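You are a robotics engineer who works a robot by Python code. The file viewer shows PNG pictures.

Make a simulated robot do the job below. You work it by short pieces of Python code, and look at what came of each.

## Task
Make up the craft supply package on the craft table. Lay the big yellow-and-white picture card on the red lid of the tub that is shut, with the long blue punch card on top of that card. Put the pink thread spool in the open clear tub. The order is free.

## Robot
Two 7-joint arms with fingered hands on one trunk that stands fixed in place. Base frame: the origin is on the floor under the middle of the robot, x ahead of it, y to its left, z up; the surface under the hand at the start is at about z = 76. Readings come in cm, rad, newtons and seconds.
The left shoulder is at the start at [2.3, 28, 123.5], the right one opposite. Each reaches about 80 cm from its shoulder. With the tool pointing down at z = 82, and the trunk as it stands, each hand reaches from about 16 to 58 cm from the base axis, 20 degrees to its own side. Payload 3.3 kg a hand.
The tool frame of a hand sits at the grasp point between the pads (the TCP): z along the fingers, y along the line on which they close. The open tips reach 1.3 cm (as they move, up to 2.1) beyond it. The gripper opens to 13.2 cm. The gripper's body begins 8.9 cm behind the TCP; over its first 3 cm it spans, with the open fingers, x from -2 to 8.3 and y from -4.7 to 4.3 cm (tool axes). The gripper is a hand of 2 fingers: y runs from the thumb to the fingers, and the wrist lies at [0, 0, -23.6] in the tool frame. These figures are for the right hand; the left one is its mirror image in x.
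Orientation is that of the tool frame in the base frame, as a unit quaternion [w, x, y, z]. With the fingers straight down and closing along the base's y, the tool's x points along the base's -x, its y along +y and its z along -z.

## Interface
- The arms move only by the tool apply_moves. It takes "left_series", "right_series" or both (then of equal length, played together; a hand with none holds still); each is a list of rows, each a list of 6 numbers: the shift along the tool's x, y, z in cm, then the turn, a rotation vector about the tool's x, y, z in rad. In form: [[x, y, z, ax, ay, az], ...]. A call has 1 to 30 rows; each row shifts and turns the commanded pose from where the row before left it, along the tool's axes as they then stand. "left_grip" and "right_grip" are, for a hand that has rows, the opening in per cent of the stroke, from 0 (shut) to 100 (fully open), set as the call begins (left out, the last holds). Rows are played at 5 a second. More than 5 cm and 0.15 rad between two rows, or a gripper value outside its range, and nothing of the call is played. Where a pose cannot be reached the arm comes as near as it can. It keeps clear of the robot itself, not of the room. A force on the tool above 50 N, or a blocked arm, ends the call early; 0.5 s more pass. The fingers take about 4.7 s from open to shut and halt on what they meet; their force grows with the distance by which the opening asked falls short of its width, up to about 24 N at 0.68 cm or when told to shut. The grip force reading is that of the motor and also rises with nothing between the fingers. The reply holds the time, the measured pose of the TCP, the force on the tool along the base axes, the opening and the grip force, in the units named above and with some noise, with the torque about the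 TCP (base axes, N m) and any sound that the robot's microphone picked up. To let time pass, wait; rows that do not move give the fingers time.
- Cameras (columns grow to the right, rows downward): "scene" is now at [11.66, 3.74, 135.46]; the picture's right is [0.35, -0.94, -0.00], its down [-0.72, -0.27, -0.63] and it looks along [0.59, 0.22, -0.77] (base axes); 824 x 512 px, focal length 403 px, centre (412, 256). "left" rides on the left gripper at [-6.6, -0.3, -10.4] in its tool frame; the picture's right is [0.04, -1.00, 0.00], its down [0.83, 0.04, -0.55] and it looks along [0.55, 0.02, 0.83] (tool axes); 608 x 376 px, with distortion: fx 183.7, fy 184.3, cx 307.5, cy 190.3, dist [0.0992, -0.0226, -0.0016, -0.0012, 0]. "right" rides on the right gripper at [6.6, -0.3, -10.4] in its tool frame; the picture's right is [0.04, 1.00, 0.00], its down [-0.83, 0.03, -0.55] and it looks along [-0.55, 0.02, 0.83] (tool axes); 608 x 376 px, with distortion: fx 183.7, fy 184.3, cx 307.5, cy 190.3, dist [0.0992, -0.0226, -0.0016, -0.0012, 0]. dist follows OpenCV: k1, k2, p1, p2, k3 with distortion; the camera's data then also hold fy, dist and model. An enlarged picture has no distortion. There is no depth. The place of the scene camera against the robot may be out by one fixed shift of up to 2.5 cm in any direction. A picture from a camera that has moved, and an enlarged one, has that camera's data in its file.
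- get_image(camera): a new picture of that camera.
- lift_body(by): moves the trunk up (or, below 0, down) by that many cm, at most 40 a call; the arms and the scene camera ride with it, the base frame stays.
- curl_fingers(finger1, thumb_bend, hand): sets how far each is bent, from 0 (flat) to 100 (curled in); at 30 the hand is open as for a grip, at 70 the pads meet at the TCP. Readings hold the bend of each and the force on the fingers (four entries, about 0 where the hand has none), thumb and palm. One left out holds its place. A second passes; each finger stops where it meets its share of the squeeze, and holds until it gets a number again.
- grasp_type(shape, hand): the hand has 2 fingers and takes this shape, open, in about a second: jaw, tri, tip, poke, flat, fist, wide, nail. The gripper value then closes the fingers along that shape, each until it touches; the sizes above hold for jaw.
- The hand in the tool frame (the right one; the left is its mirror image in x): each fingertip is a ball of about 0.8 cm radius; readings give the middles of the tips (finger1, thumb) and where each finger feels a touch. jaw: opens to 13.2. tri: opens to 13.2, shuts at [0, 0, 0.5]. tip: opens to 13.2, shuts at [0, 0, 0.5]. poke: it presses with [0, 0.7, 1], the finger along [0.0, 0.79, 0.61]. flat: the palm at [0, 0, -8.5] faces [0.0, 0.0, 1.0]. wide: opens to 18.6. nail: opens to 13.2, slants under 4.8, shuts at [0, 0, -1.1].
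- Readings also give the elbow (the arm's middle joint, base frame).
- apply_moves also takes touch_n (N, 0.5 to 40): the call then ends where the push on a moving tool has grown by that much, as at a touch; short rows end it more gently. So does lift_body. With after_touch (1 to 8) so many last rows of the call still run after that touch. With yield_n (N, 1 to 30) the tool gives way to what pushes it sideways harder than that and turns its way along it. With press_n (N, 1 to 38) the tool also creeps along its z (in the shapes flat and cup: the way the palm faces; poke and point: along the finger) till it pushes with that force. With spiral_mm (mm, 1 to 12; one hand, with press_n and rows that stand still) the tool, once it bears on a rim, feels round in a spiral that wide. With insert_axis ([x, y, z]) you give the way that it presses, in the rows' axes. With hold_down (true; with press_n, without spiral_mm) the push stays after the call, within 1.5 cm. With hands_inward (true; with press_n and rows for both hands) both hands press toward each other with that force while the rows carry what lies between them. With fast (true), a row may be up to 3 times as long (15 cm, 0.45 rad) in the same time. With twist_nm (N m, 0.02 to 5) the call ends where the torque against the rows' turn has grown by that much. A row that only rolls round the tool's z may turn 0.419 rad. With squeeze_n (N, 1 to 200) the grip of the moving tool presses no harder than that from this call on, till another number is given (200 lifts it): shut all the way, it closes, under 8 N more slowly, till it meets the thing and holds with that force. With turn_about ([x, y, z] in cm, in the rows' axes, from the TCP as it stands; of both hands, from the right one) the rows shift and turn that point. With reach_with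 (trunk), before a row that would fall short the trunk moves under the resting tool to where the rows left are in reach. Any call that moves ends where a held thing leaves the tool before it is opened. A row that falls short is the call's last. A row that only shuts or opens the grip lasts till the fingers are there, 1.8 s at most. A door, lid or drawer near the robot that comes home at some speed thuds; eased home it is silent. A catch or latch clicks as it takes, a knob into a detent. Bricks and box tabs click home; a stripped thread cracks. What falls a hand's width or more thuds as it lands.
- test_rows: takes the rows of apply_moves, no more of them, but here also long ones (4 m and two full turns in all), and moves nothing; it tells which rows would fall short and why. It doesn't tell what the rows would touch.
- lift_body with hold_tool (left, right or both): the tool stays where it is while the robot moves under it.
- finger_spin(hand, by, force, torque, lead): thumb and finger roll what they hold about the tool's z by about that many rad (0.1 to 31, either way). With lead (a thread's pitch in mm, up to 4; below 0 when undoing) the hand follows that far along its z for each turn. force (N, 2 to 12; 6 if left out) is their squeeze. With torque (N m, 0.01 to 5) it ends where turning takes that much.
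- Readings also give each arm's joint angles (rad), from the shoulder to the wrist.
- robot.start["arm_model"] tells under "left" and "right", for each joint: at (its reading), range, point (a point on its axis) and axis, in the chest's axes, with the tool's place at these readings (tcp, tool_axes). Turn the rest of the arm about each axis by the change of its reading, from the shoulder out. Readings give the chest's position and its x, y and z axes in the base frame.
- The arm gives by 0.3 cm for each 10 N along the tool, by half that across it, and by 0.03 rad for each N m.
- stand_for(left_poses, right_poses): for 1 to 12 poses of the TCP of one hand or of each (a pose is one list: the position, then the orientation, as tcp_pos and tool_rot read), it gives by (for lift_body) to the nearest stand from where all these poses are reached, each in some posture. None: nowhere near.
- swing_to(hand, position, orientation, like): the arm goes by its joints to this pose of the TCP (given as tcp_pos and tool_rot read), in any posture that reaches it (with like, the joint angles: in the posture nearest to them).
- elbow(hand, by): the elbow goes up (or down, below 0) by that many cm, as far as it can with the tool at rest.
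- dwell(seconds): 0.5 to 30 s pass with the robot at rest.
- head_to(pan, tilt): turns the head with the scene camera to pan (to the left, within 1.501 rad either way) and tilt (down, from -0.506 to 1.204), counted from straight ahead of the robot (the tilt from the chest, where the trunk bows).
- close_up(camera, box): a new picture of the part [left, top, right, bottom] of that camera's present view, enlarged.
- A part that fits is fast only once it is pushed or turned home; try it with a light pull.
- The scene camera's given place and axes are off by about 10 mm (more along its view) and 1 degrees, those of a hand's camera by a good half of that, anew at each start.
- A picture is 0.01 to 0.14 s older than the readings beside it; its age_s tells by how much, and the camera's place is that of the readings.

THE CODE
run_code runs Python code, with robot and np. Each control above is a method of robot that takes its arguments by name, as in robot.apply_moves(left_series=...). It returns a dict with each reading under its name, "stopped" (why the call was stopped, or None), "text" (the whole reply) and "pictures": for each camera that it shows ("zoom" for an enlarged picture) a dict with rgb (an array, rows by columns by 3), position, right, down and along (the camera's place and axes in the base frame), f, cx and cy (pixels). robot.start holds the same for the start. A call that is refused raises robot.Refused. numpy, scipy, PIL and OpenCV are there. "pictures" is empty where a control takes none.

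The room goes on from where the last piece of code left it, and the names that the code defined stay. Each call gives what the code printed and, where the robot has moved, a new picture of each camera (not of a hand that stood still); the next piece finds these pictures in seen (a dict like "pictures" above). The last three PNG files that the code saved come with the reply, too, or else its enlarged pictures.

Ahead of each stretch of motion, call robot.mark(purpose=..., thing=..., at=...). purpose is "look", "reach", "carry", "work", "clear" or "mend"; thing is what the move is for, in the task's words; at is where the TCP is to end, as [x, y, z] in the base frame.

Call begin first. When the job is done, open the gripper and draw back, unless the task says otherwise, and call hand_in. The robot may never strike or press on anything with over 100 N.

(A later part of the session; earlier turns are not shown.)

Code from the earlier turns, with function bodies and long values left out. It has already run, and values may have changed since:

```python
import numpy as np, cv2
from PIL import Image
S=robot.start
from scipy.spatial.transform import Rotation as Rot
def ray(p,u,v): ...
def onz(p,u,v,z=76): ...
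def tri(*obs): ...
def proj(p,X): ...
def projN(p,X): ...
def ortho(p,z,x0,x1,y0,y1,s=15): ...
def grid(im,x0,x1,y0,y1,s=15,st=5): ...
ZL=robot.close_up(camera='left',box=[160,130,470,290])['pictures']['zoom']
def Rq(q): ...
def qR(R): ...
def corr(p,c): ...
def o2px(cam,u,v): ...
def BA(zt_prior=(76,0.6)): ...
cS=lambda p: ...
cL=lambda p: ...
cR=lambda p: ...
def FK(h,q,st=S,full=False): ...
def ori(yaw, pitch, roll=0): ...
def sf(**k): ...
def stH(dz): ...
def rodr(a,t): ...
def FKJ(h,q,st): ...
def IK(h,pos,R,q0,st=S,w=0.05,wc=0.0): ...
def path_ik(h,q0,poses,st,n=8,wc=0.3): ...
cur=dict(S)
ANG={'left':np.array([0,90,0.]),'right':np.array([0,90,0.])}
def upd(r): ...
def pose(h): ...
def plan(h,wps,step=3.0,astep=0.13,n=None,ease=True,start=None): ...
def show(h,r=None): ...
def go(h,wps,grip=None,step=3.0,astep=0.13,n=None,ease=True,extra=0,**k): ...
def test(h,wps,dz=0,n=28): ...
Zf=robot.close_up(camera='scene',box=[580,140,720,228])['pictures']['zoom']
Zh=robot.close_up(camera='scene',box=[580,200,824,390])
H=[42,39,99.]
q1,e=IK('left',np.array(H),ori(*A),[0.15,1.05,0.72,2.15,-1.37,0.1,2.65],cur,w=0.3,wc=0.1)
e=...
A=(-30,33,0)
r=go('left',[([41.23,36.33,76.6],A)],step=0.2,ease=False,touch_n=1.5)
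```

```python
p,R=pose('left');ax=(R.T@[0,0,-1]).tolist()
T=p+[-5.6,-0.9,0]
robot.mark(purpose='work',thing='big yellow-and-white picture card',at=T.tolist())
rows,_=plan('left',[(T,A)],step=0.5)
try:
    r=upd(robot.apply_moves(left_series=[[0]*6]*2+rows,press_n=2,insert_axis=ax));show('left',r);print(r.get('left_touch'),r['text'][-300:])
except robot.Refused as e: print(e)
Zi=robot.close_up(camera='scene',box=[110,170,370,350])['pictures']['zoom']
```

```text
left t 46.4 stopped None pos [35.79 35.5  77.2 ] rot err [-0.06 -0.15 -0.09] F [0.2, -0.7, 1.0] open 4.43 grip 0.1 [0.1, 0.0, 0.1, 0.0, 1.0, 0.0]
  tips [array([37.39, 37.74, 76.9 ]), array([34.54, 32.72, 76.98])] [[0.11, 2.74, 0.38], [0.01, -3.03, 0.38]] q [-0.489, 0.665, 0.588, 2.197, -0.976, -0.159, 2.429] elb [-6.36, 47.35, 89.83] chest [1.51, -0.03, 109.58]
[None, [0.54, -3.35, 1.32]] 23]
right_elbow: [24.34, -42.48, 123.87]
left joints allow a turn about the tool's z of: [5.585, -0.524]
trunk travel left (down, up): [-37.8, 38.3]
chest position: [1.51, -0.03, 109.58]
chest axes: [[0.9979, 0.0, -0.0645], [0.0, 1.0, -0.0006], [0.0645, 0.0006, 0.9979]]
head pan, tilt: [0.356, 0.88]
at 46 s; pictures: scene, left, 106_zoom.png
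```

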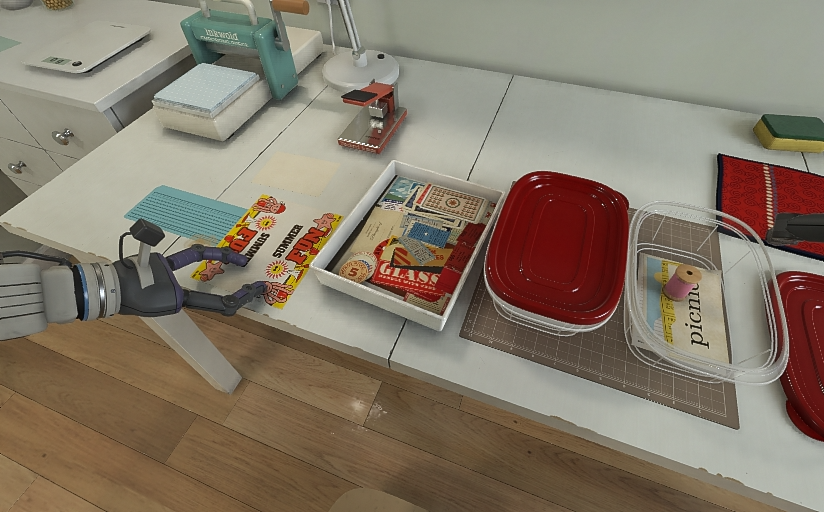

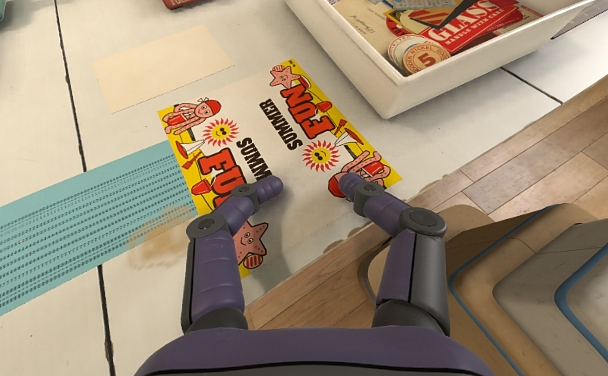

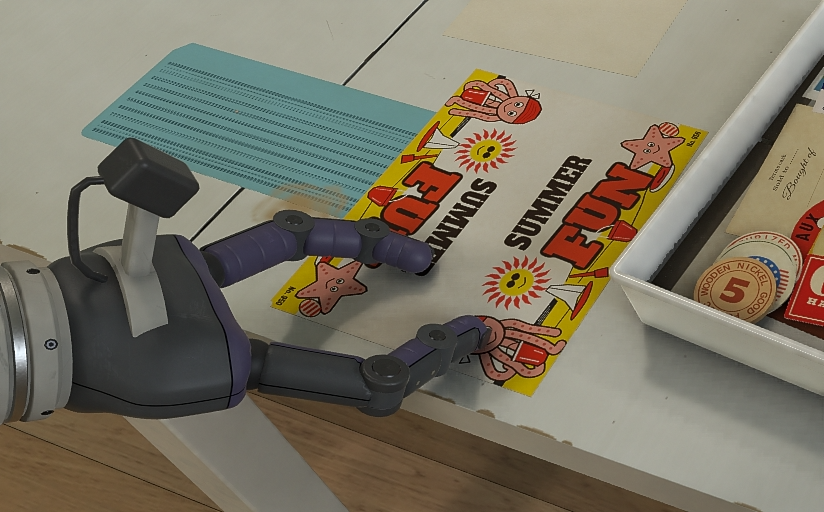

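```python
def intool(p,uv,pos,R,x):
    o,d=ray(p,*uv);o=R.T@(o-pos);d=R.T@d;return o+d*(x-o[0])/d[0]
pp,RR=np.array(S['left_tcp_pos']),Rq(S['left_tool_rot'])
for nm,uv,x in[('f DIP',(69.5,157.5),-1.0),('f PIP',(50.5,229),-1.15),('t DIP',(526,142),-1.05),('t PIP',(545,216),-1.2)]:
    print(nm,intool(cL(ZL),uv,pp,RR,x))
Zj=robot.close_up(camera='left',box=[170,140,460,300])['pictures']['zoom']
p,R=pose('left')
for nm,uv,x in[('f DIP',(243,191),-1.0),('f PIP',(206,225),-1.15),('t DIP',(368,187),-1.05),('t PIP',(421,217),-1.2)]:
    print(nm,intool(cL(seen['left']),uv,p,R,x))
print(cur['left_fingertips'],cur['left_bend'])
Zk=robot.close_up(camera='scene',box=[190,240,310,320])['pictures']['zoom']
```

```text
f DIP [-1.    6.86 -1.74]
f PIP [-1.15  5.64 -4.98]
t DIP [-1.05 -6.78 -1.87]
t PIP [-1.2  -5.5  -5.11]
f DIP [-1.    4.18 -1.64]
f PIP [-1.15  4.92 -4.73]
t DIP [-1.05 -3.49 -1.71]
t PIP [-1.2  -5.02 -4.64]
[[0.11, 2.74, 0.38], [0.01, -3.03, 0.38]] [59.0, 56.0]
at 46 s; pictures: 108_zoom.png, 109_zoom.png
```

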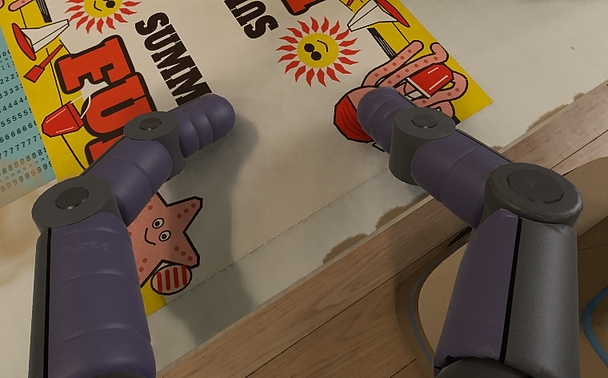

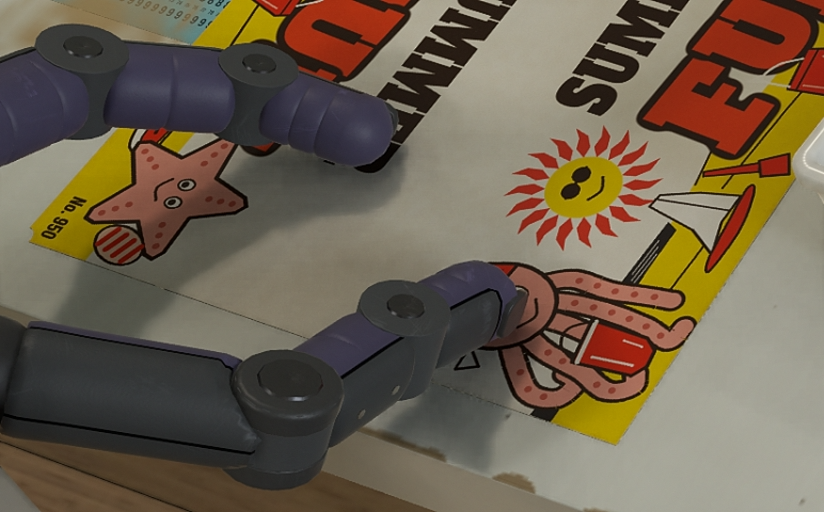

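```python
def totool(p,pos,R):
    o=dict(p);o['position']=R.T@(p['position']-pos)
    for k in('right','down','along'):o[k]=R.T@p[k]
    return o
f1=totool(cS(Zf),np.array([70.69,-10.98,79.33]),ori(14,48,-180));f2=totool(cS(Zh['pictures']['zoom']),np.array([52.91,-18.13,79.78]),ori(1,44,-180))
for a,b in[((451,327),(512,347)),((525,320),(551,372)),((594,320),(592,378))]: print(tri((f1,*a),(f2,*b)))
Zl=robot.close_up(camera='scene',box=[0,200,300,386])['pictures']['zoom']
```

```text
(array([ -4.13,  -0.74, -10.84]), [0.05, 0.05])
(array([ -4.22,  -0.61, -13.57]), [0.05, 0.05])
(array([ -4.1 ,   0.8 , -13.34]), [0.02, 0.02])
at 46 s; pictures: 110_zoom.png
```

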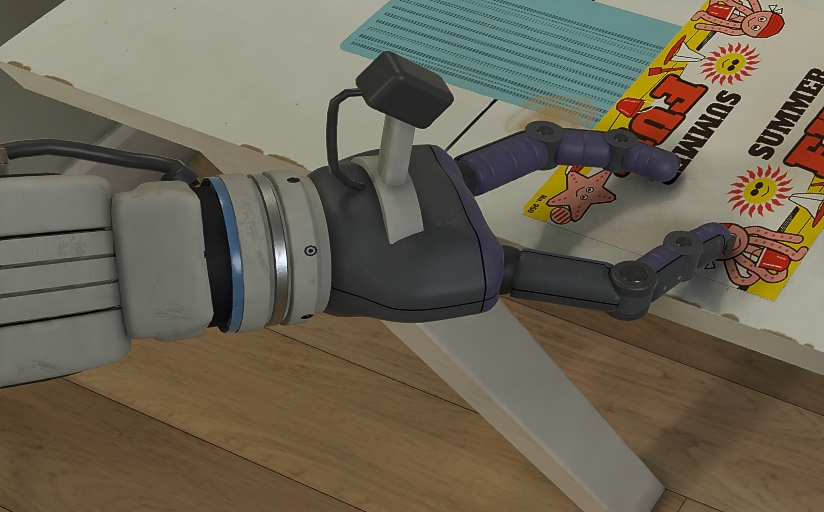

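```python
A=(-35,24,0);T=np.array([43.0,35.7,78.2])-0.5*ori(*A)[:,2]
robot.mark(purpose='mend',thing='big yellow-and-white picture card',at=[T[0],T[1],77.0])
r=go('left',[([37,35.5,79],(-31,31,0)),(T,A)],grip=92,n=12)
p,R=pose('left')
r=go('left',[([T[0],T[1],76.5],A)],step=0.2,ease=False,touch_n=1.5)
print(r.get('left_touch'))
Zi=robot.close_up(camera='scene',box=[110,170,370,350])['pictures']['zoom']
```

```text
left t 49.2 stopped None pos [42.73 35.99 78.44] rot err [-0.18  0.17  0.3 ] F [0.0, 0.2, -0.5] open 12.07 grip 0.0 [0.0, 0.0, 0.1, 0.1, 0.0, 0.1]
  tips [array([47.04, 41.42, 78.13]), array([39.08, 30.13, 78.34])] [[0.07, 6.92, 0.52], [-0.02, -6.89, 0.36]] q [-0.223, 0.726, 0.419, 1.89, -0.935, 0.028, 2.285] elb [-0.4, 48.33, 88.54] chest [1.59, 0.09, 109.62]
left t 51.4 stopped stopped in row 9 (left hand): the force on the tool changed by as much as was asked; the commanded pose now lies on the row's line, as far along as the tool got pos [42.62 35.95 77.08] rot err [ 0.02  0.41 -0.33] F [-0.6, -0.4, 0.0] open 12.18 grip 0.2 [0.1, 0.1, 0.0, 0.0, 0.4, 0.0]
  tips [array([46.98, 41.34, 76.78]), array([39.04, 29.88, 76.97])] [[0.07, 6.92, 0.52], [-0.12, -7.02, 0.59]] q [-0.218, 0.717, 0.393, 1.85, -0.925, 0.038, 2.238] elb [-0.07, 48.37, 88.5] chest [1.58, 0.09, 109.62]
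[None, [0.69, -7.03, 0.9]]
at 52 s; pictures: scene, left, 113_zoom.png
```

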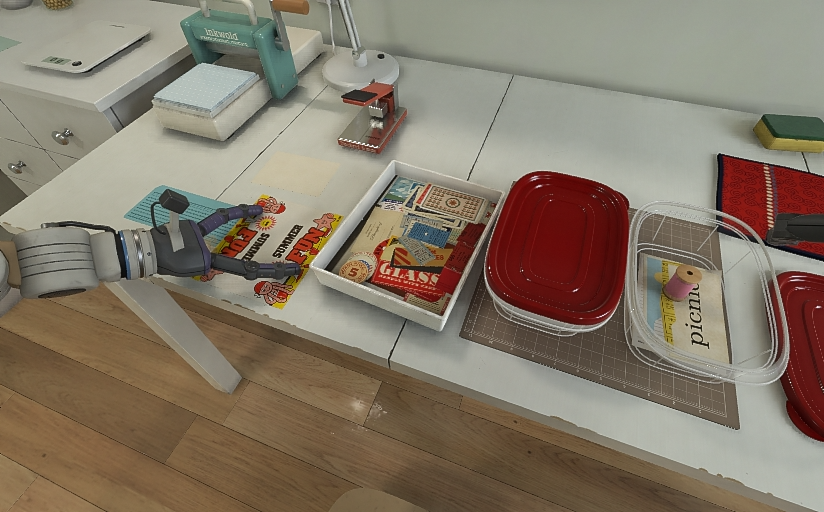

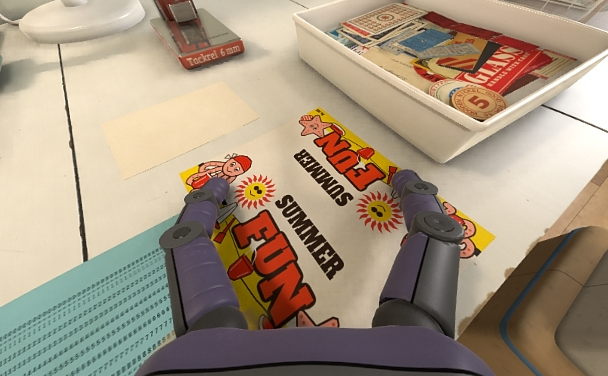

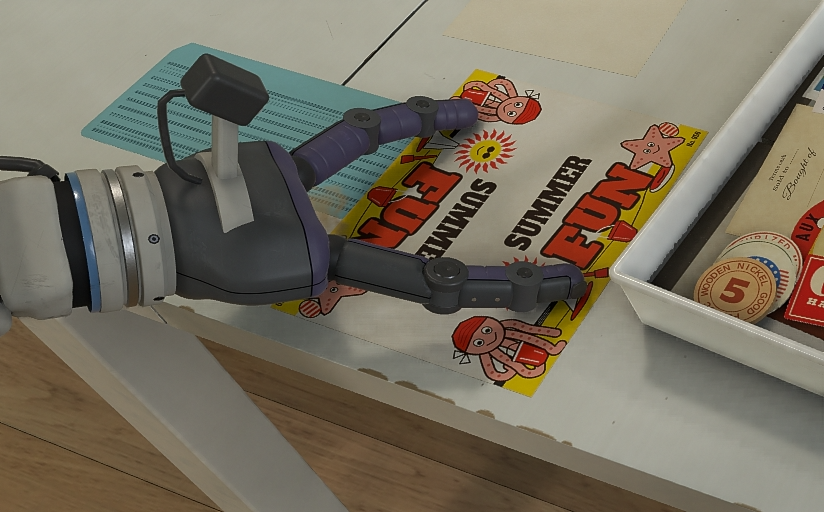

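```python
def slide(wps,press=3,lead=2,step=0.5,astep=0.06):
    p,R=pose('left');ax=(R.T@[0,0,-1]).tolist()
    rows,_=plan('left',[([w[0],w[1],p[2]],a) for w,a in wps],step=step,astep=astep)
    r=upd(robot.apply_moves(left_series=[[0]*6]*lead+rows,press_n=press,insert_axis=ax));ANG['left']=np.array(wps[-1][1],float);show('left',r);print(r.get('left_touch'),r['left_wrist_torque']);return r
p,R=pose('left');Tend=p+[-5.6,-0.8,0]
robot.mark(purpose='work',thing='big yellow-and-white picture card',at=Tend.tolist())
r=slide([(p+[-2,-0.4,0],A)],lead=4)
Zi=robot.close_up(camera='scene',box=[110,170,370,350])['pictures']['zoom']
```

```text
left t 53.9 stopped None pos [40.56 35.55 76.97] rot err [-0.1  -0.12  0.28] F [0.1, 0.6, 3.5] open 12.12 grip 0.1 [1.0, 0.1, 0.0, 0.0, 2.4, 0.0]
  tips [array([44.87, 40.98, 76.69]), array([36.9 , 29.61, 76.8 ])] [[0.07, 6.92, 0.52], [0.01, -6.97, 0.41]] q [-0.311, 0.679, 0.449, 1.922, -0.909, 0.04, 2.227] elb [-1.98, 47.43, 88.29] chest [1.56, 0.07, 109.62]
[[0.59, 7.08, 1.02], [0.61, -7.4, 1.04]] [-0.1, 0.06, -0.02]
at 54 s; pictures: scene, left, 116_zoom.png
```

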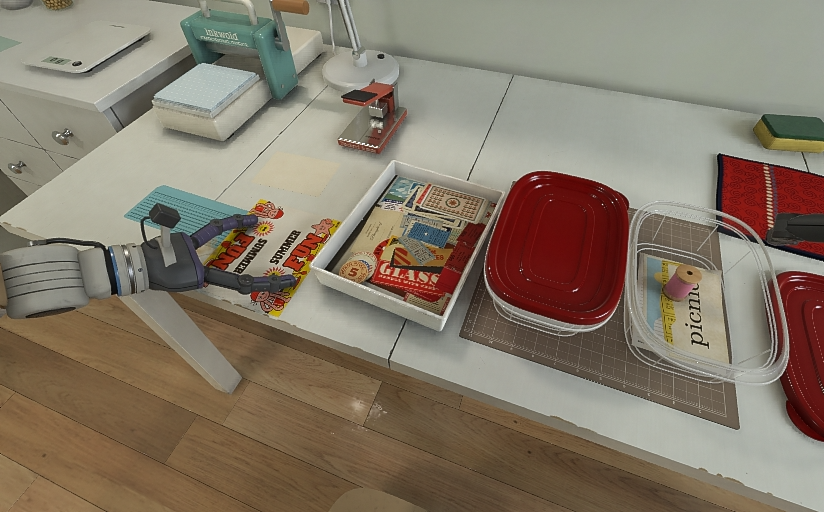

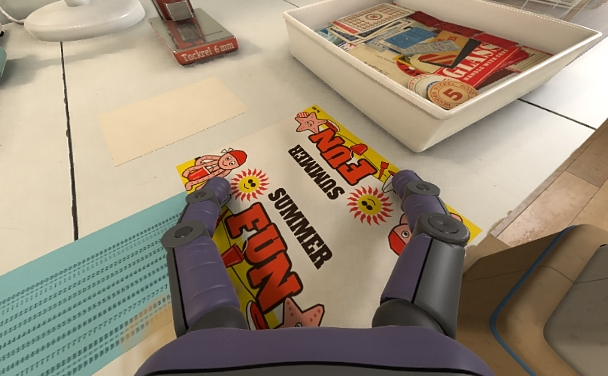

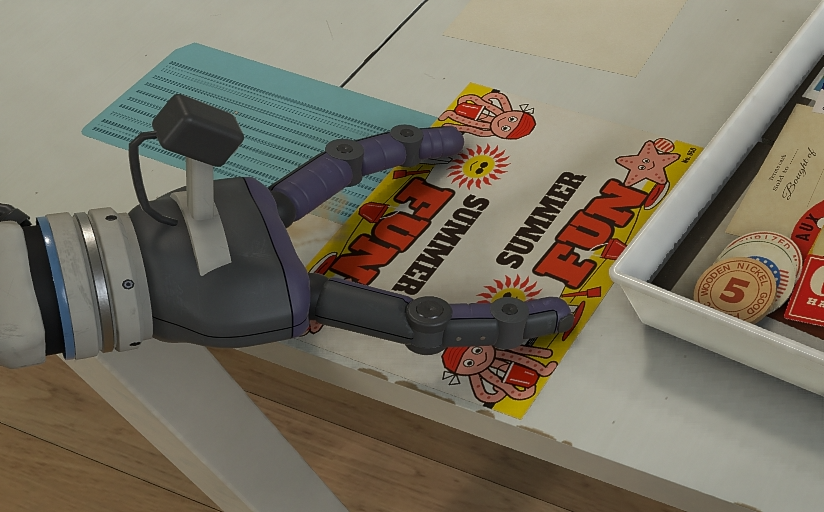

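```python
print([onz(cS(Zi),*a) for a in[(470,82),(703,146),(522,419)]])
p,R=pose('left');A=(-35,16,0)
r=slide([(p+[-1.5,-0.2,0],(-35,19,0)),(p+[-4.2,-0.4,0],A)],press=2.5,lead=0)
Zi=robot.close_up(camera='scene',box=[110,170,370,350])['pictures']['zoom']
```

```text
[array([49.83, 43.19, 76.  ]), array([49.81, 28.36, 76.  ]), array([31.89, 28.39, 76.  ])]
left t 56.7 stopped None pos [36.33 35.18 76.76] rot err [-0.28 -0.16  0.3 ] F [0.1, 0.2, 5.8] open 12.12 grip 0.1 [1.9, 0.0, 0.1, 0.0, 2.8, 0.1]
  tips [array([40.67, 40.59, 76.53]), array([32.82, 29.23, 76.74])] [[0.07, 6.92, 0.52], [-0.1, -6.89, 0.49]] q [-0.483, 0.559, 0.539, 1.925, -0.862, 0.241, 2.075] elb [-6.78, 44.85, 87.74] chest [1.52, 0.05, 109.54]
[[0.54, 6.96, 0.83], [0.59, -7.12, 0.8]] [-0.12, 0.02, 0.04]
at 57 s; pictures: scene, left, 119_zoom.png
```

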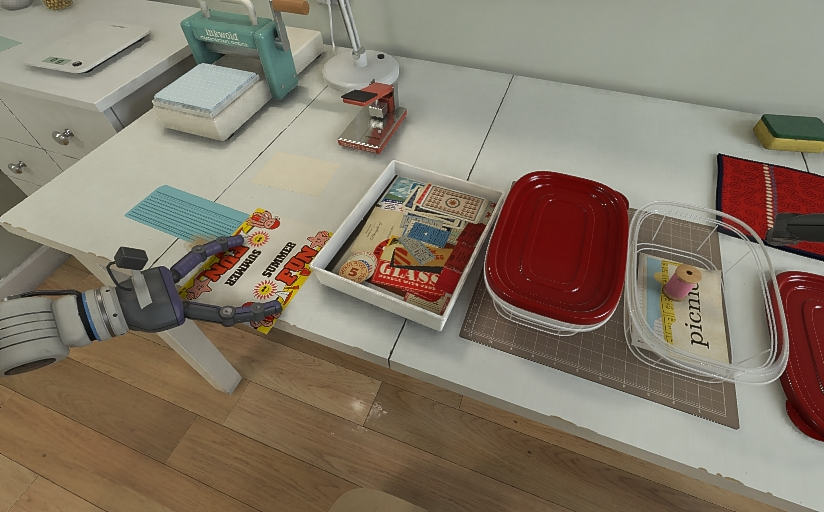

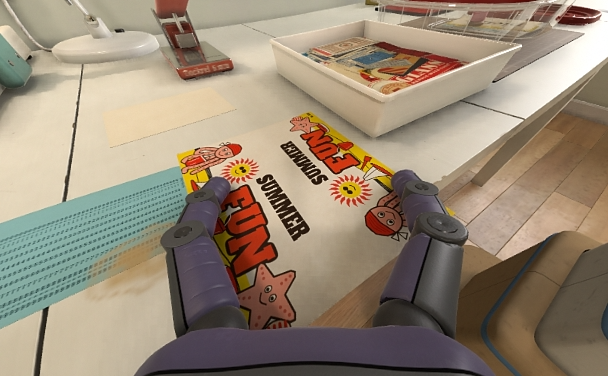

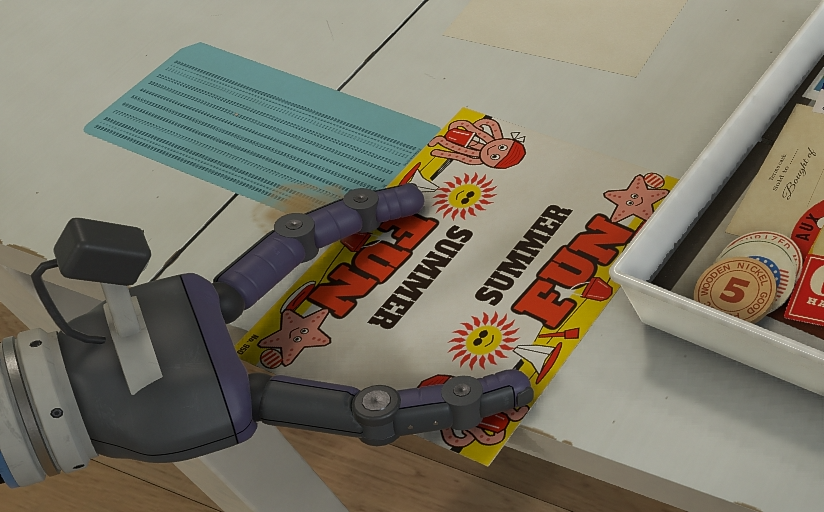

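```python
print([onz(cS(Zi),*a) for a in[(463,107),(680,180),(489,466),(229,340)]])
P6=dict(seen)
Zj=robot.close_up(camera='left',box=[140,90,480,340])['pictures']['zoom']
print(tri((cS(Zi),463,107),(cL(P6['left']),177,155)),tri((cS(Zi),680,180),(cL(P6['left']),309,111)))
ims=[grid(ortho(p,76,24,52,22,65,20),24,52,22,65,20) for p in(cS(Zi),cL(P6['left']))]
Image.fromarray(np.vstack(ims)).save('o.png');Image.fromarray(Zj['rgb']).save('a.png')
```

```text
[array([47.96, 42.42, 76.  ]), array([47.17, 28.4 , 76.  ]), array([29.34, 28.47, 76.  ]), array([30.76, 43.9 , 76.  ])]
(array([47.89, 42.33, 75.99]), [0.08, 0.08]) (array([46.71, 28.07, 76.4 ]), [0.14, 0.14])
at 57 s; pictures: o.png, a.png
```

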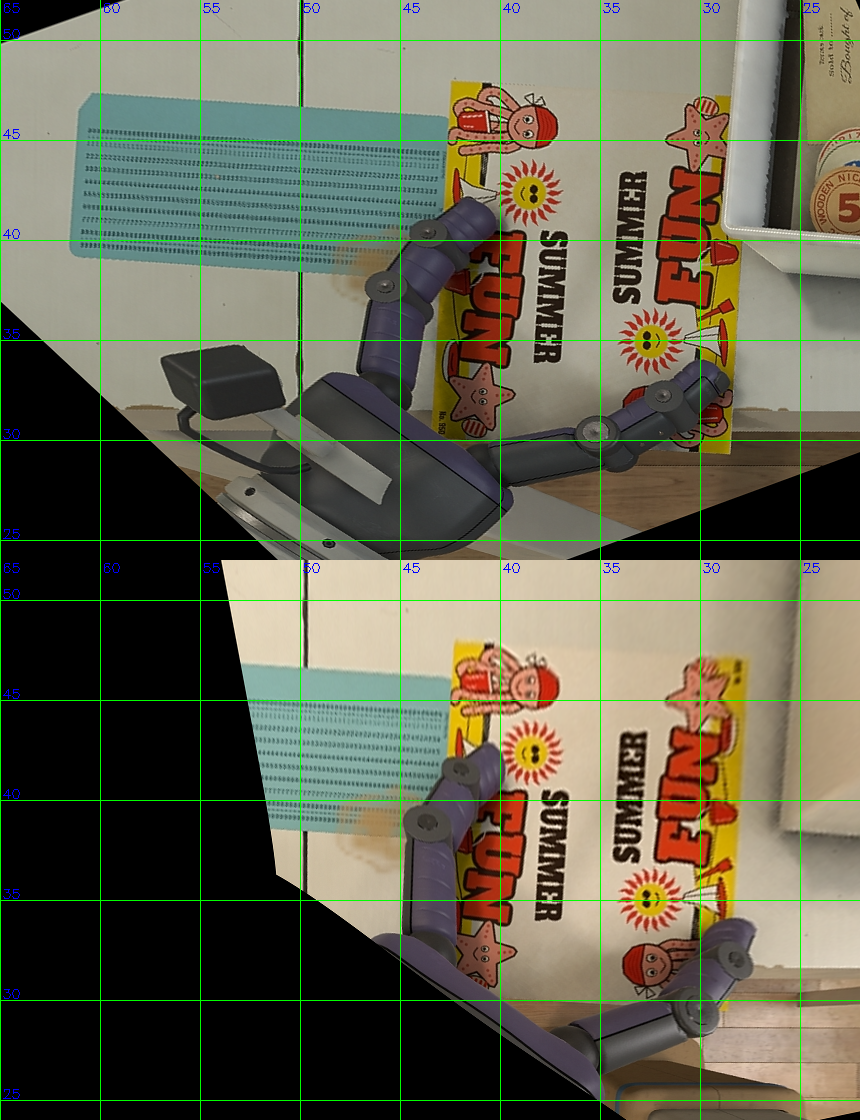

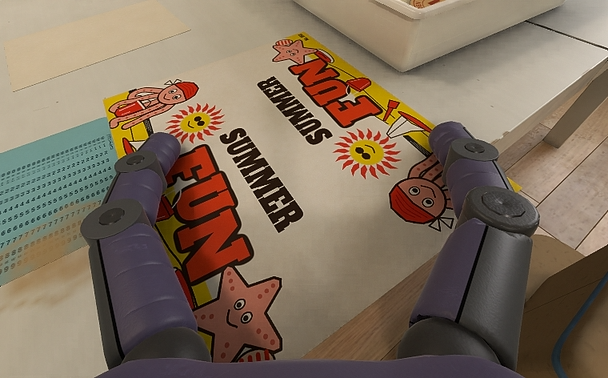

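```python
p,R=pose('left');A=(-19,16,0);Rn=ori(*A)
T=np.array([32.1,28.9,0])-Rn@[-0.05,-6.9,0.5];T[2]=p[2]+0.12;print(T,T+Rn@[0,6.92,.5])
robot.mark(purpose='work',thing='big yellow-and-white picture card',at=T.tolist())
rows,_=plan('left',[(T-[0,0,0.12],A)],n=4,ease=False)
rows=[list(R.T@[0,0,0.12])+[0,0,0]]+rows
r=upd(robot.apply_moves(left_series=rows));ANG['left']=np.array(A,float);show('left',r);print(r.get('left_touch'))
Zi=robot.close_up(camera='scene',box=[110,170,370,350])['pictures']['zoom']
Image.fromarray(grid(ortho(cS(Zi),76,24,52,22,65,20),24,52,22,65,20)).save('o.png')
```

```text
[33.88 35.59 76.88] [36.59 41.97 76.74]
left t 59.1 stopped None pos [33.72 35.4  77.  ] rot err [ 0.06 -0.17 -0.83] F [-0.8, -0.2, 3.6] open 12.21 grip 0.0 [0.6, 0.0, 0.1, 0.1, 2.4, 0.1]
  tips [array([36.52, 41.75, 76.8 ]), array([31.74, 28.58, 76.83])] [[0.07, 6.92, 0.52], [0.03, -7.09, 0.48]] q [-0.639, 0.286, 0.595, 2.145, -0.716, 0.054, 2.042] elb [-12.68, 37.71, 86.91] chest [1.47, 0.02, 109.54]
[[0.64, 6.89, 0.61], [0.75, -7.03, 0.71]]
at 59 s; pictures: scene, left, o.png
```

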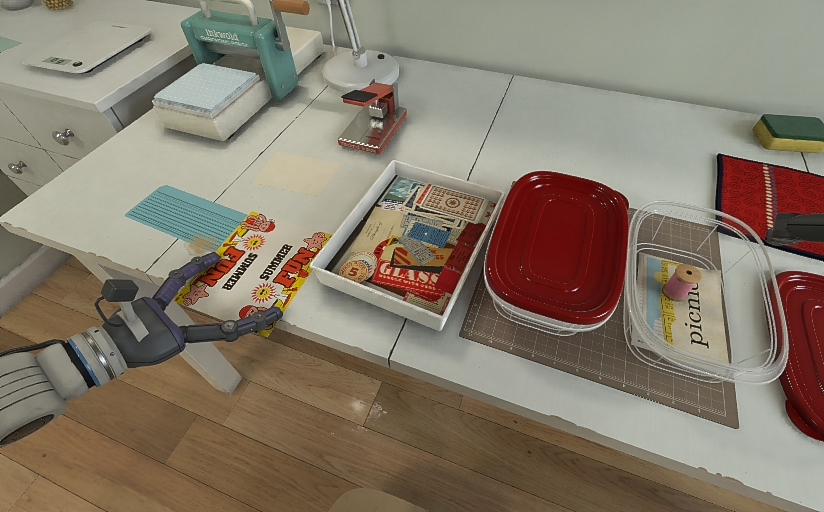

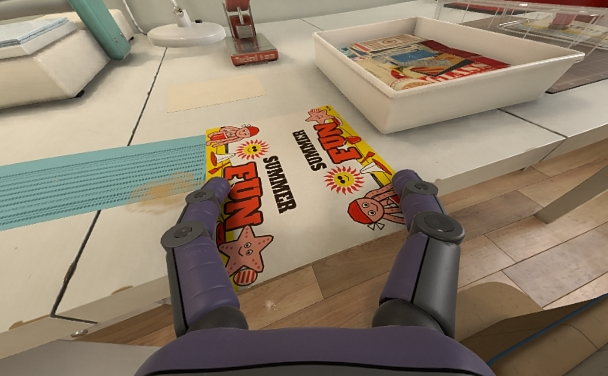

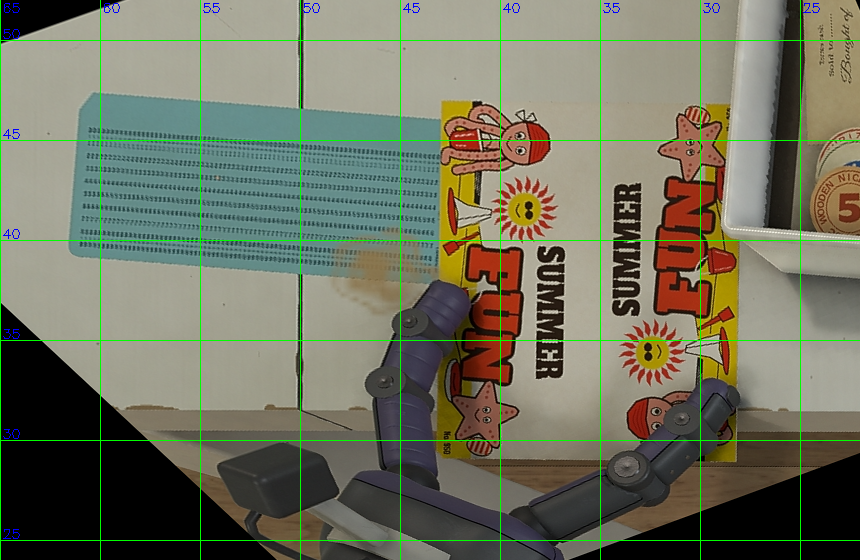

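```python
A=(-33,0,90)
w=[([32.3,35.6,79],(-20,15,0)),([26,37,79],(-25,10,25)),([25.3,37.6,76.5],(-31,2,75)),([26.6,37.2,76.0],A)]
rows,G=plan('left',w,step=2.0,astep=0.13);t=robot.test_rows(left_series=rows);print(t['text'],len(rows))
for i,g in enumerate(G):
    o=max(3.2,12.2-2.8*0.2*(i+1))/2+.8;R=ori(*g[3:]);print(i,g[:3]+R@[0,o,.5],g[:3]+R@[0,-o,.5])
if 'every row is in reach' in t['text']:
    robot.mark(purpose='reach',thing='big yellow-and-white picture card',at=[29.7,35.9,76])
    r=go('left',w,grip=24,step=2.0)
    Zi=robot.close_up(camera='scene',box=[110,190,370,370])['pictures']['zoom']
    Zj=robot.close_up(camera='left',box=[190,80,430,280])['pictures']['zoom']
```

```text
every row is in reach
left fingertips at the last pose, as now bent (base frame): [[27.2, 37.0, 82.8], [27.2, 37.1, 68.9]] 16
0 [36.02 41.53 77.58] [31.65 29.03 77.58]
1 [35.06 41.37 78.84] [30.75 29.45 78.84]
2 [33.21 41.37 79.21] [28.68 30.15 78.55]
3 [31.4  41.34 79.84] [26.65 30.97 77.95]
4 [29.88 41.2  80.44] [25.08 31.8  77.36]
5 [28.86 40.94 80.97] [24.17 32.58 76.85]
6 [28.49 40.55 81.35] [24.08 33.25 76.36]
7 [28.12 40.14 81.45] [24.12 33.92 75.78]
8 [27.73 39.71 81.32] [24.23 34.56 75.16]
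9 [27.34 39.29 81.02] [24.41 35.16 74.56]
10 [26.96 38.86 80.6 ] [24.64 35.72 74.04]
11 [26.61 38.45 80.12] [24.89 36.21 73.63]
12 [26.29 38.05 79.65] [25.17 36.63 73.39]
13 [26.34 37.59 79.21] [25.76 36.89 73.32]
14 [26.77 37.14 78.78] [26.6  36.93 73.39]
15 [27.02 36.93 78.42] [27.02 36.93 73.58]
left t 62.8 stopped None pos [26.67 37.39 75.81] rot err [0.5  0.27 0.3 ] F [0.0, 0.1, 0.1] open 3.08 grip 0.0 [0.0, 0.0, 0.1, 0.0, 0.0, 0.0]
  tips [array([27.08, 37.15, 78.18]), array([27.05, 37.21, 73.35])] [[0.03, 2.37, 0.45], [0.04, -2.46, 0.44]] q [-0.801, 0.543, 0.445, 1.733, -0.56, 0.833, 0.295] elb [-13.53, 44.02, 91.71] chest [1.49, 0.08, 109.54]
at 63 s; pictures: scene, left, 127_zoom.png, 128_zoom.png
```

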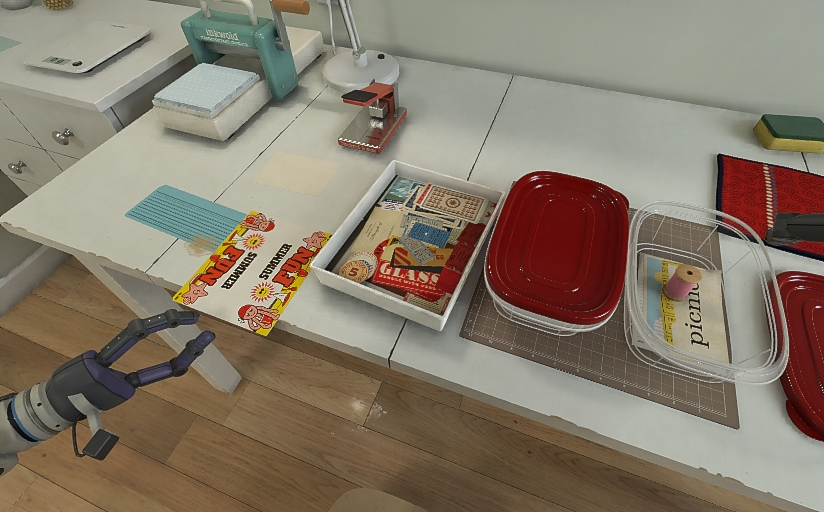

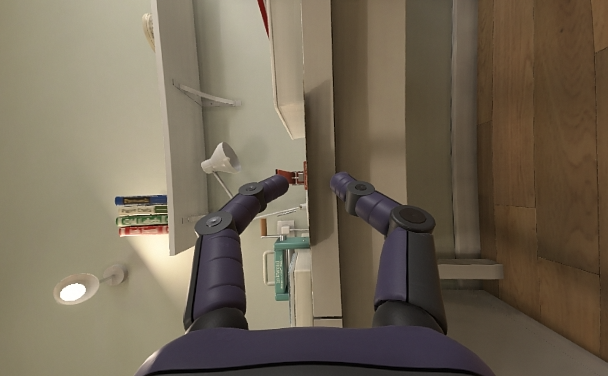

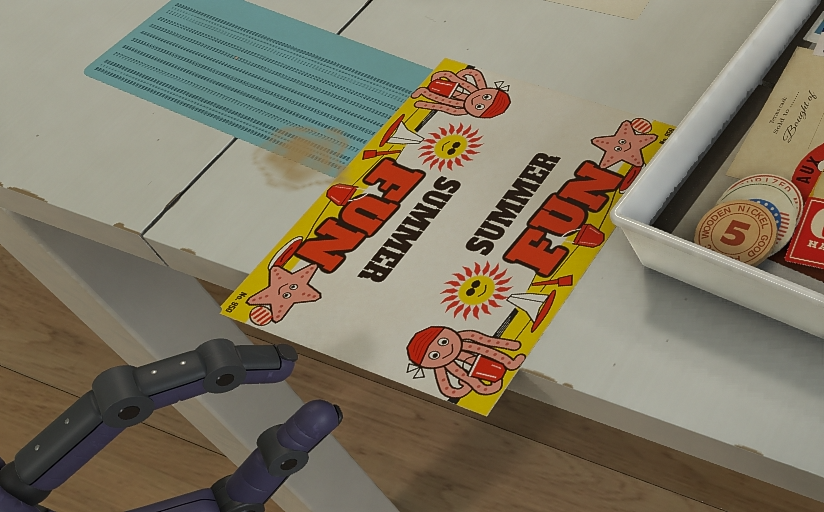

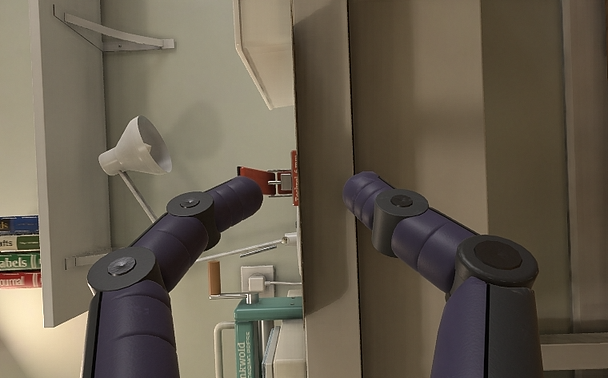

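```python
p,R=pose('left')
print([proj(cS(Zi),p+R@t) for t in np.array(cur['left_fingertips'])])
print([onz(cS(Zi),*a) for a in[(220,314),(487,416),(444,58),(141,235),(600,398)]])
T=np.array([30.2,35.6,76.05])-0.5*ori(*A)[:,2]
r=go('left',[(T,A)],step=0.6,touch_n=2.5)
Zi=robot.close_up(camera='scene',box=[160,260,310,360])['pictures']['zoom']
```

```text
[array([272.11, 366.34]), array([317.25, 419.31])]
[array([29.19, 43.09, 76.  ]), array([28.99, 28.38, 76.  ]), array([47.04, 43.08, 76.  ]), array([31.54, 50.01, 76.  ]), array([31.46, 24.19, 76.  ])]
left t 64.9 stopped None pos [29.93 35.84 76.15] rot err [-0.07 -0.04 -0.06] F [-0.2, -0.1, -0.7] open 3.08 grip 0.0 [0.0, 0.0, 0.0, 0.0, 0.0, 0.1]
  tips [array([30.32, 35.62, 78.52]), array([30.32, 35.63, 73.69])] [[0.03, 2.37, 0.45], [0.04, -2.46, 0.44]] q [-0.707, 0.538, 0.401, 1.756, -0.557, 0.745, 0.325] elb [-11.95, 43.98, 89.92] chest [1.51, 0.08, 109.54]
at 65 s; pictures: scene, left, 131_zoom.png
```

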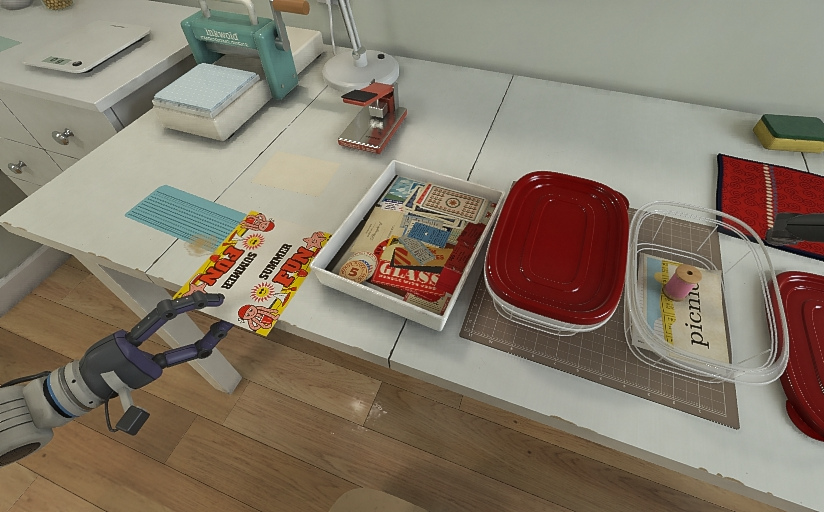

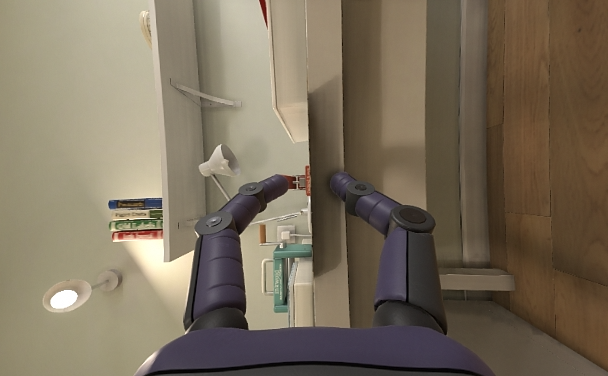

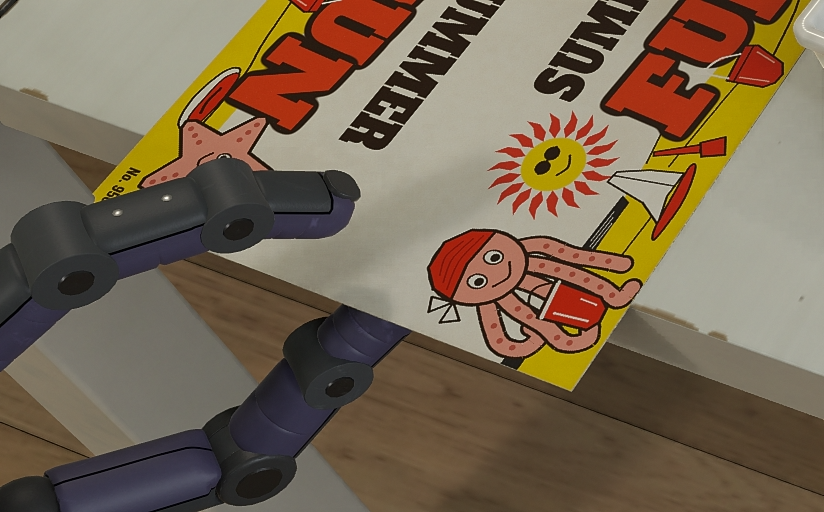

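```python
r=upd(robot.apply_moves(left_series=[[0]*6],left_grip=0,squeeze_n=5));show('left',r);print(r.get('left_touch'))
if r['left_opening']>0.3:
    r=upd(robot.dwell(seconds=1.0));show('left',r);print(r.get('left_touch'))
Zi=robot.close_up(camera='scene',box=[110,190,370,370])['pictures']['zoom']
Zj=robot.close_up(camera='left',box=[190,80,430,280])['pictures']['zoom']
```

```text
left t 66.6 stopped None pos [29.92 35.85 76.14] rot err [-0.15  0.1   0.3 ] F [0.4, 0.9, -0.5] open 0.0 grip 5.0 [4.3, 0.1, 0.0, 0.0, 4.3, 0.1]
  tips [array([30.34, 35.56, 76.75]), array([30.26, 35.65, 75.4 ])] [[-0.02, 0.61, 0.51], [0.02, -0.74, 0.39]] q [-0.709, 0.536, 0.401, 1.756, -0.557, 0.745, 0.325] elb [-11.95, 43.98, 89.92] chest [1.5, 0.07, 109.54]
[[0.0, 0.04, 0.48], [-0.05, -0.03, 0.43]]
at 67 s; pictures: scene, left, 134_zoom.png, 135_zoom.png
```

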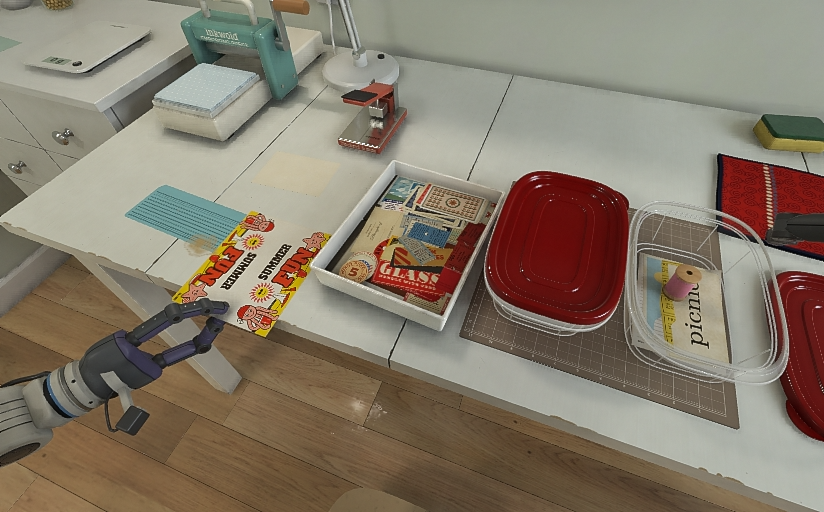

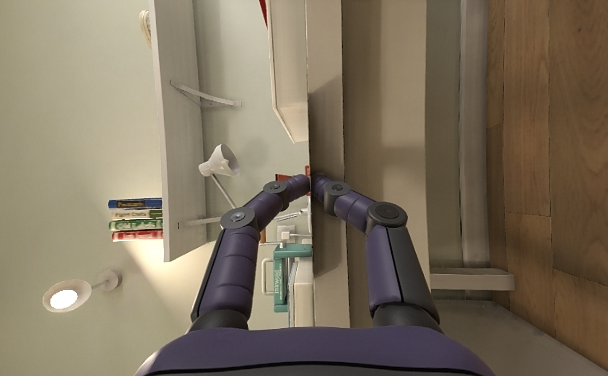

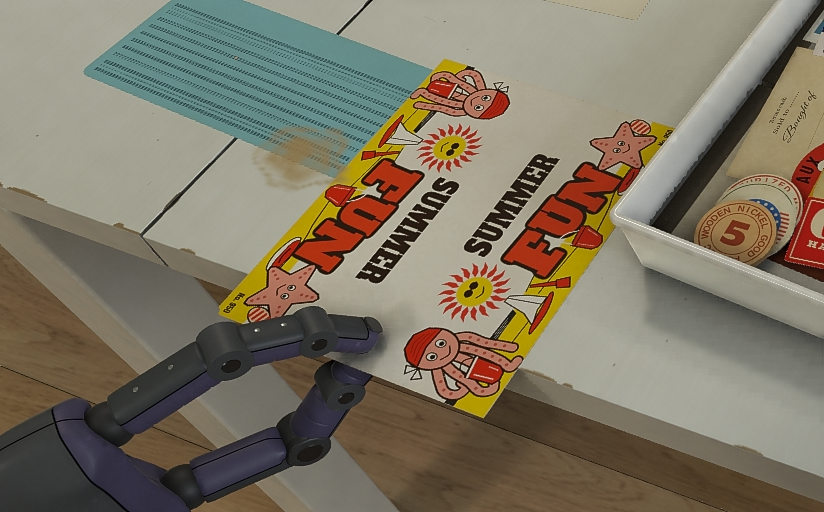

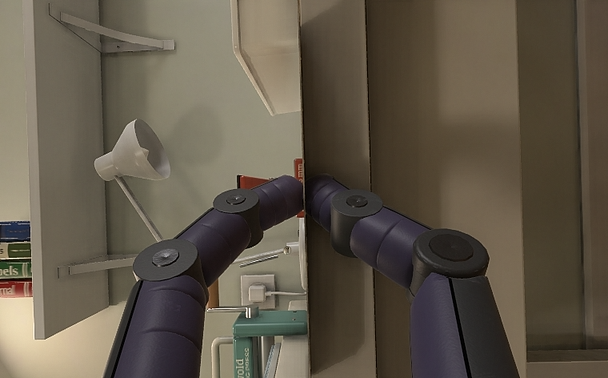

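```python
Gp,GR=pose('left')
robot.mark(purpose='carry',thing='big yellow-and-white picture card',at=[40,-2,85])
r=go('left',[([29.7,35.8,79],A),([30.5,35.3,87],A)],step=1.3)
Zi=robot.close_up(camera='scene',box=[60,110,380,350])['pictures']['zoom']
```

```text
left t 69.2 stopped None pos [30.59 35.24 86.91] rot err [-0.25 -0.23 -0.32] F [0.0, 0.2, -1.2] open 0.0 grip 5.1 [4.5, 0.1, 0.1, 0.1, 4.5, 0.0]
  tips [array([31.  , 34.95, 87.52]), array([30.91, 35.03, 86.31])] [[-0.02, 0.61, 0.51], [0.0, -0.6, 0.38]] q [-0.843, 0.513, 0.688, 2.162, -0.552, 0.567, 0.644] elb [-14.63, 44.04, 92.52] chest [1.5, 0.07, 109.54]
at 69 s; pictures: scene, left, 138_zoom.png
```

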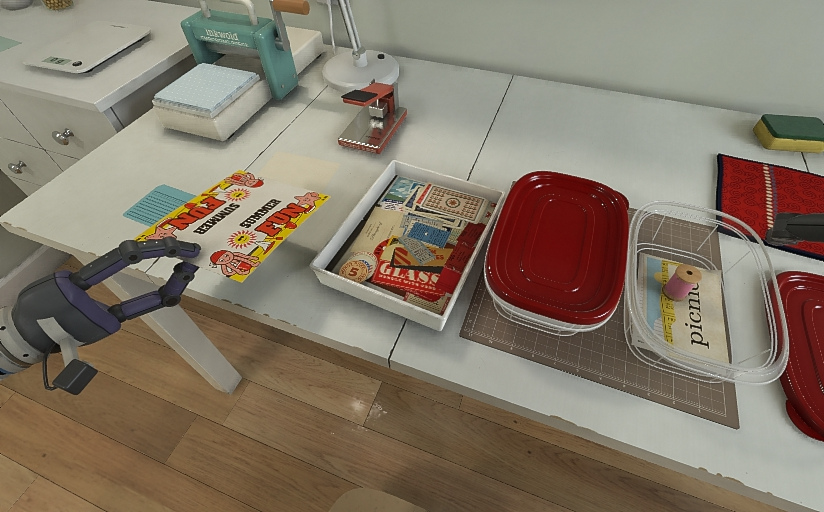

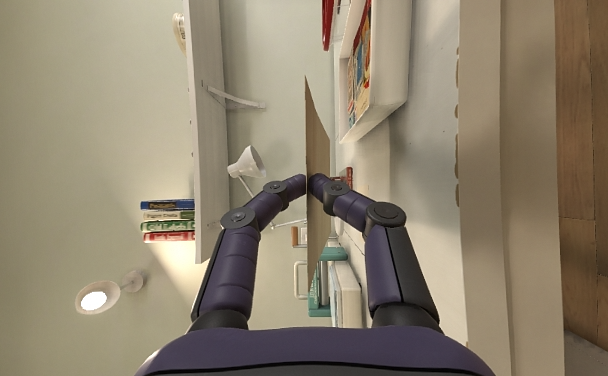

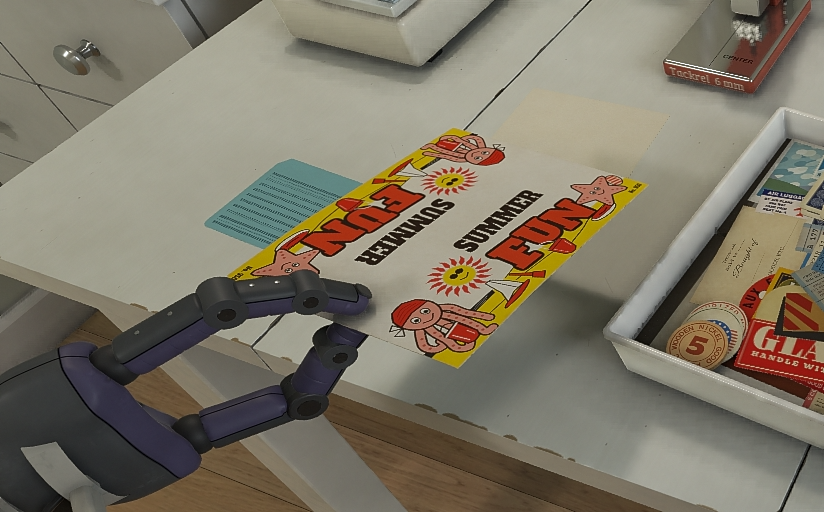

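```python
p,R=pose('left');pin=p+R@[0,0,.45]
def onsph(pc,uv,c,rad):
    o,d=ray(pc,*uv);b=d@(o-c);t=-b+np.sqrt(b*b-((o-c)@(o-c)-rad*rad));return o+d*t
def ony(pc,uv,y):
    o,d=ray(pc,*uv);return o+d*(y-o[1])/d[1]
print('pin',pin,'far right',ony(cS(Zi),(649,185),pin[1]-7.3),'far left',ony(cS(Zi),(452,127),pin[1]+7.5),'near right',tri((cS(Zi),457,369),(cL(seen['left']),305,74)))
def angs(R):
    z=R[:,2];y=np.degrees(np.arctan2(z[1],z[0]));p=np.degrees(np.arcsin(-z[2]));M=ori(y,p).T@R
    return (y,p,np.degrees(np.arctan2(M[1,0],M[0,0])))
def tilt(yaw,t): return angs(Rot.from_rotvec([0,np.radians(t),0]).as_matrix()@ori(yaw,0,90))
w=[([36,22,90],A),([43.8,-1.9,90.3],tilt(-33.5,3))]
rows,_=plan('left',w+[([44.2,-1.9,88.3],tilt(-33.5,16)),([37,-1.9,88.3],tilt(-33.5,16))],step=3);t=robot.test_rows(left_series=rows);print(t['text'])
if 'every row is in reach' in t['text']:
    robot.mark(purpose='carry',thing='big yellow-and-white picture card',at=[44.2,-1.9,88.3])
    r=go('left',w,step=2.2)
    Zi=robot.close_up(camera='scene',box=[400,140,700,340])['pictures']['zoom']
    Zr=robot.close_up(camera='right',box=[0,10,320,280])['pictures']['zoom']
```

```text
pin [30.97 34.99 86.91] far right [47.48 27.69 83.34] far left [47.56 42.49 83.92] near right (array([29.44, 27.79, 87.17]), [0.01, 0.01])
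left hand would fall short: row 18, 19, 20 (row 18: the arm would meet the robot's body; short by 0.6 cm and 0.0 rad; another posture of the arm reaches the last pose; with reach_with the robot looks for a place from which the rows are in reach)
left fingertips at the last pose, as now bent (base frame): [[37.5, -2.2, 88.7], [37.1, -2.1, 87.5]]
at 69 s; pictures: scene
```

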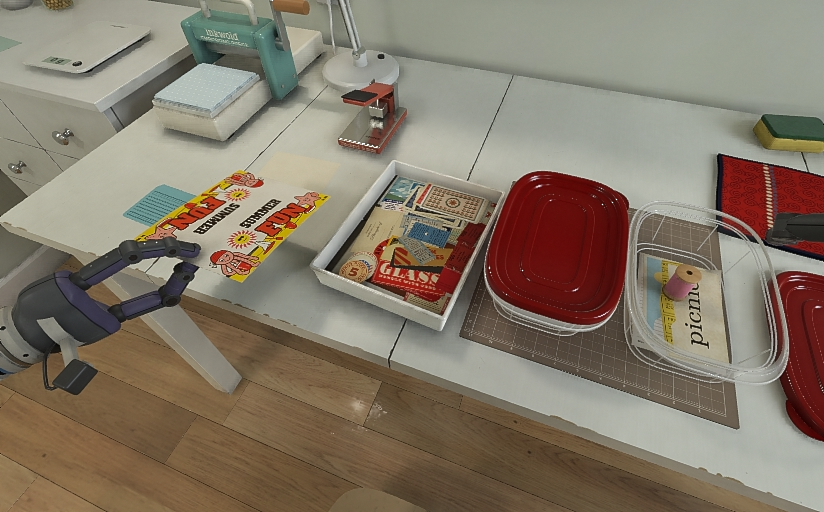

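```python
for end in([41,-1.9,88.3],[40,-1.9,88.0],[39,-1.9,87.5],[40,0,88],[38.5,1.5,87.5]):
    rows,G=plan('left',w+[([44.2,-1.9,88.3],tilt(-33.5,16)),(end,tilt(-33.5,16))],step=2.2);t=robot.test_rows(left_series=rows);print(end,len(rows),t['text'].split('\n')[0][:150])
```

```text
[41, -1.9, 88.3] 23 every row is in reach
[40, -1.9, 88.0] 24 every row is in reach
[39, -1.9, 87.5] 24 left hand would fall short: row 23 (row 23: the arm would meet the robot's body; short by 1.1 cm and 0.0 rad; the last pose is in reach with the trunk
[40, 0, 88] 24 left hand would fall short: row 24 (row 24: the arm would meet the robot's body; short by 0.9 cm and 0.0 rad; the last pose is in reach with the trunk
[38.5, 1.5, 87.5] 25 left hand would fall short: row 24 (row 24: the arm would meet the robot's body; short by 1.7 cm and 0.0 rad; the last pose is in reach with the trunk
at 69 s; pictures: scene
```

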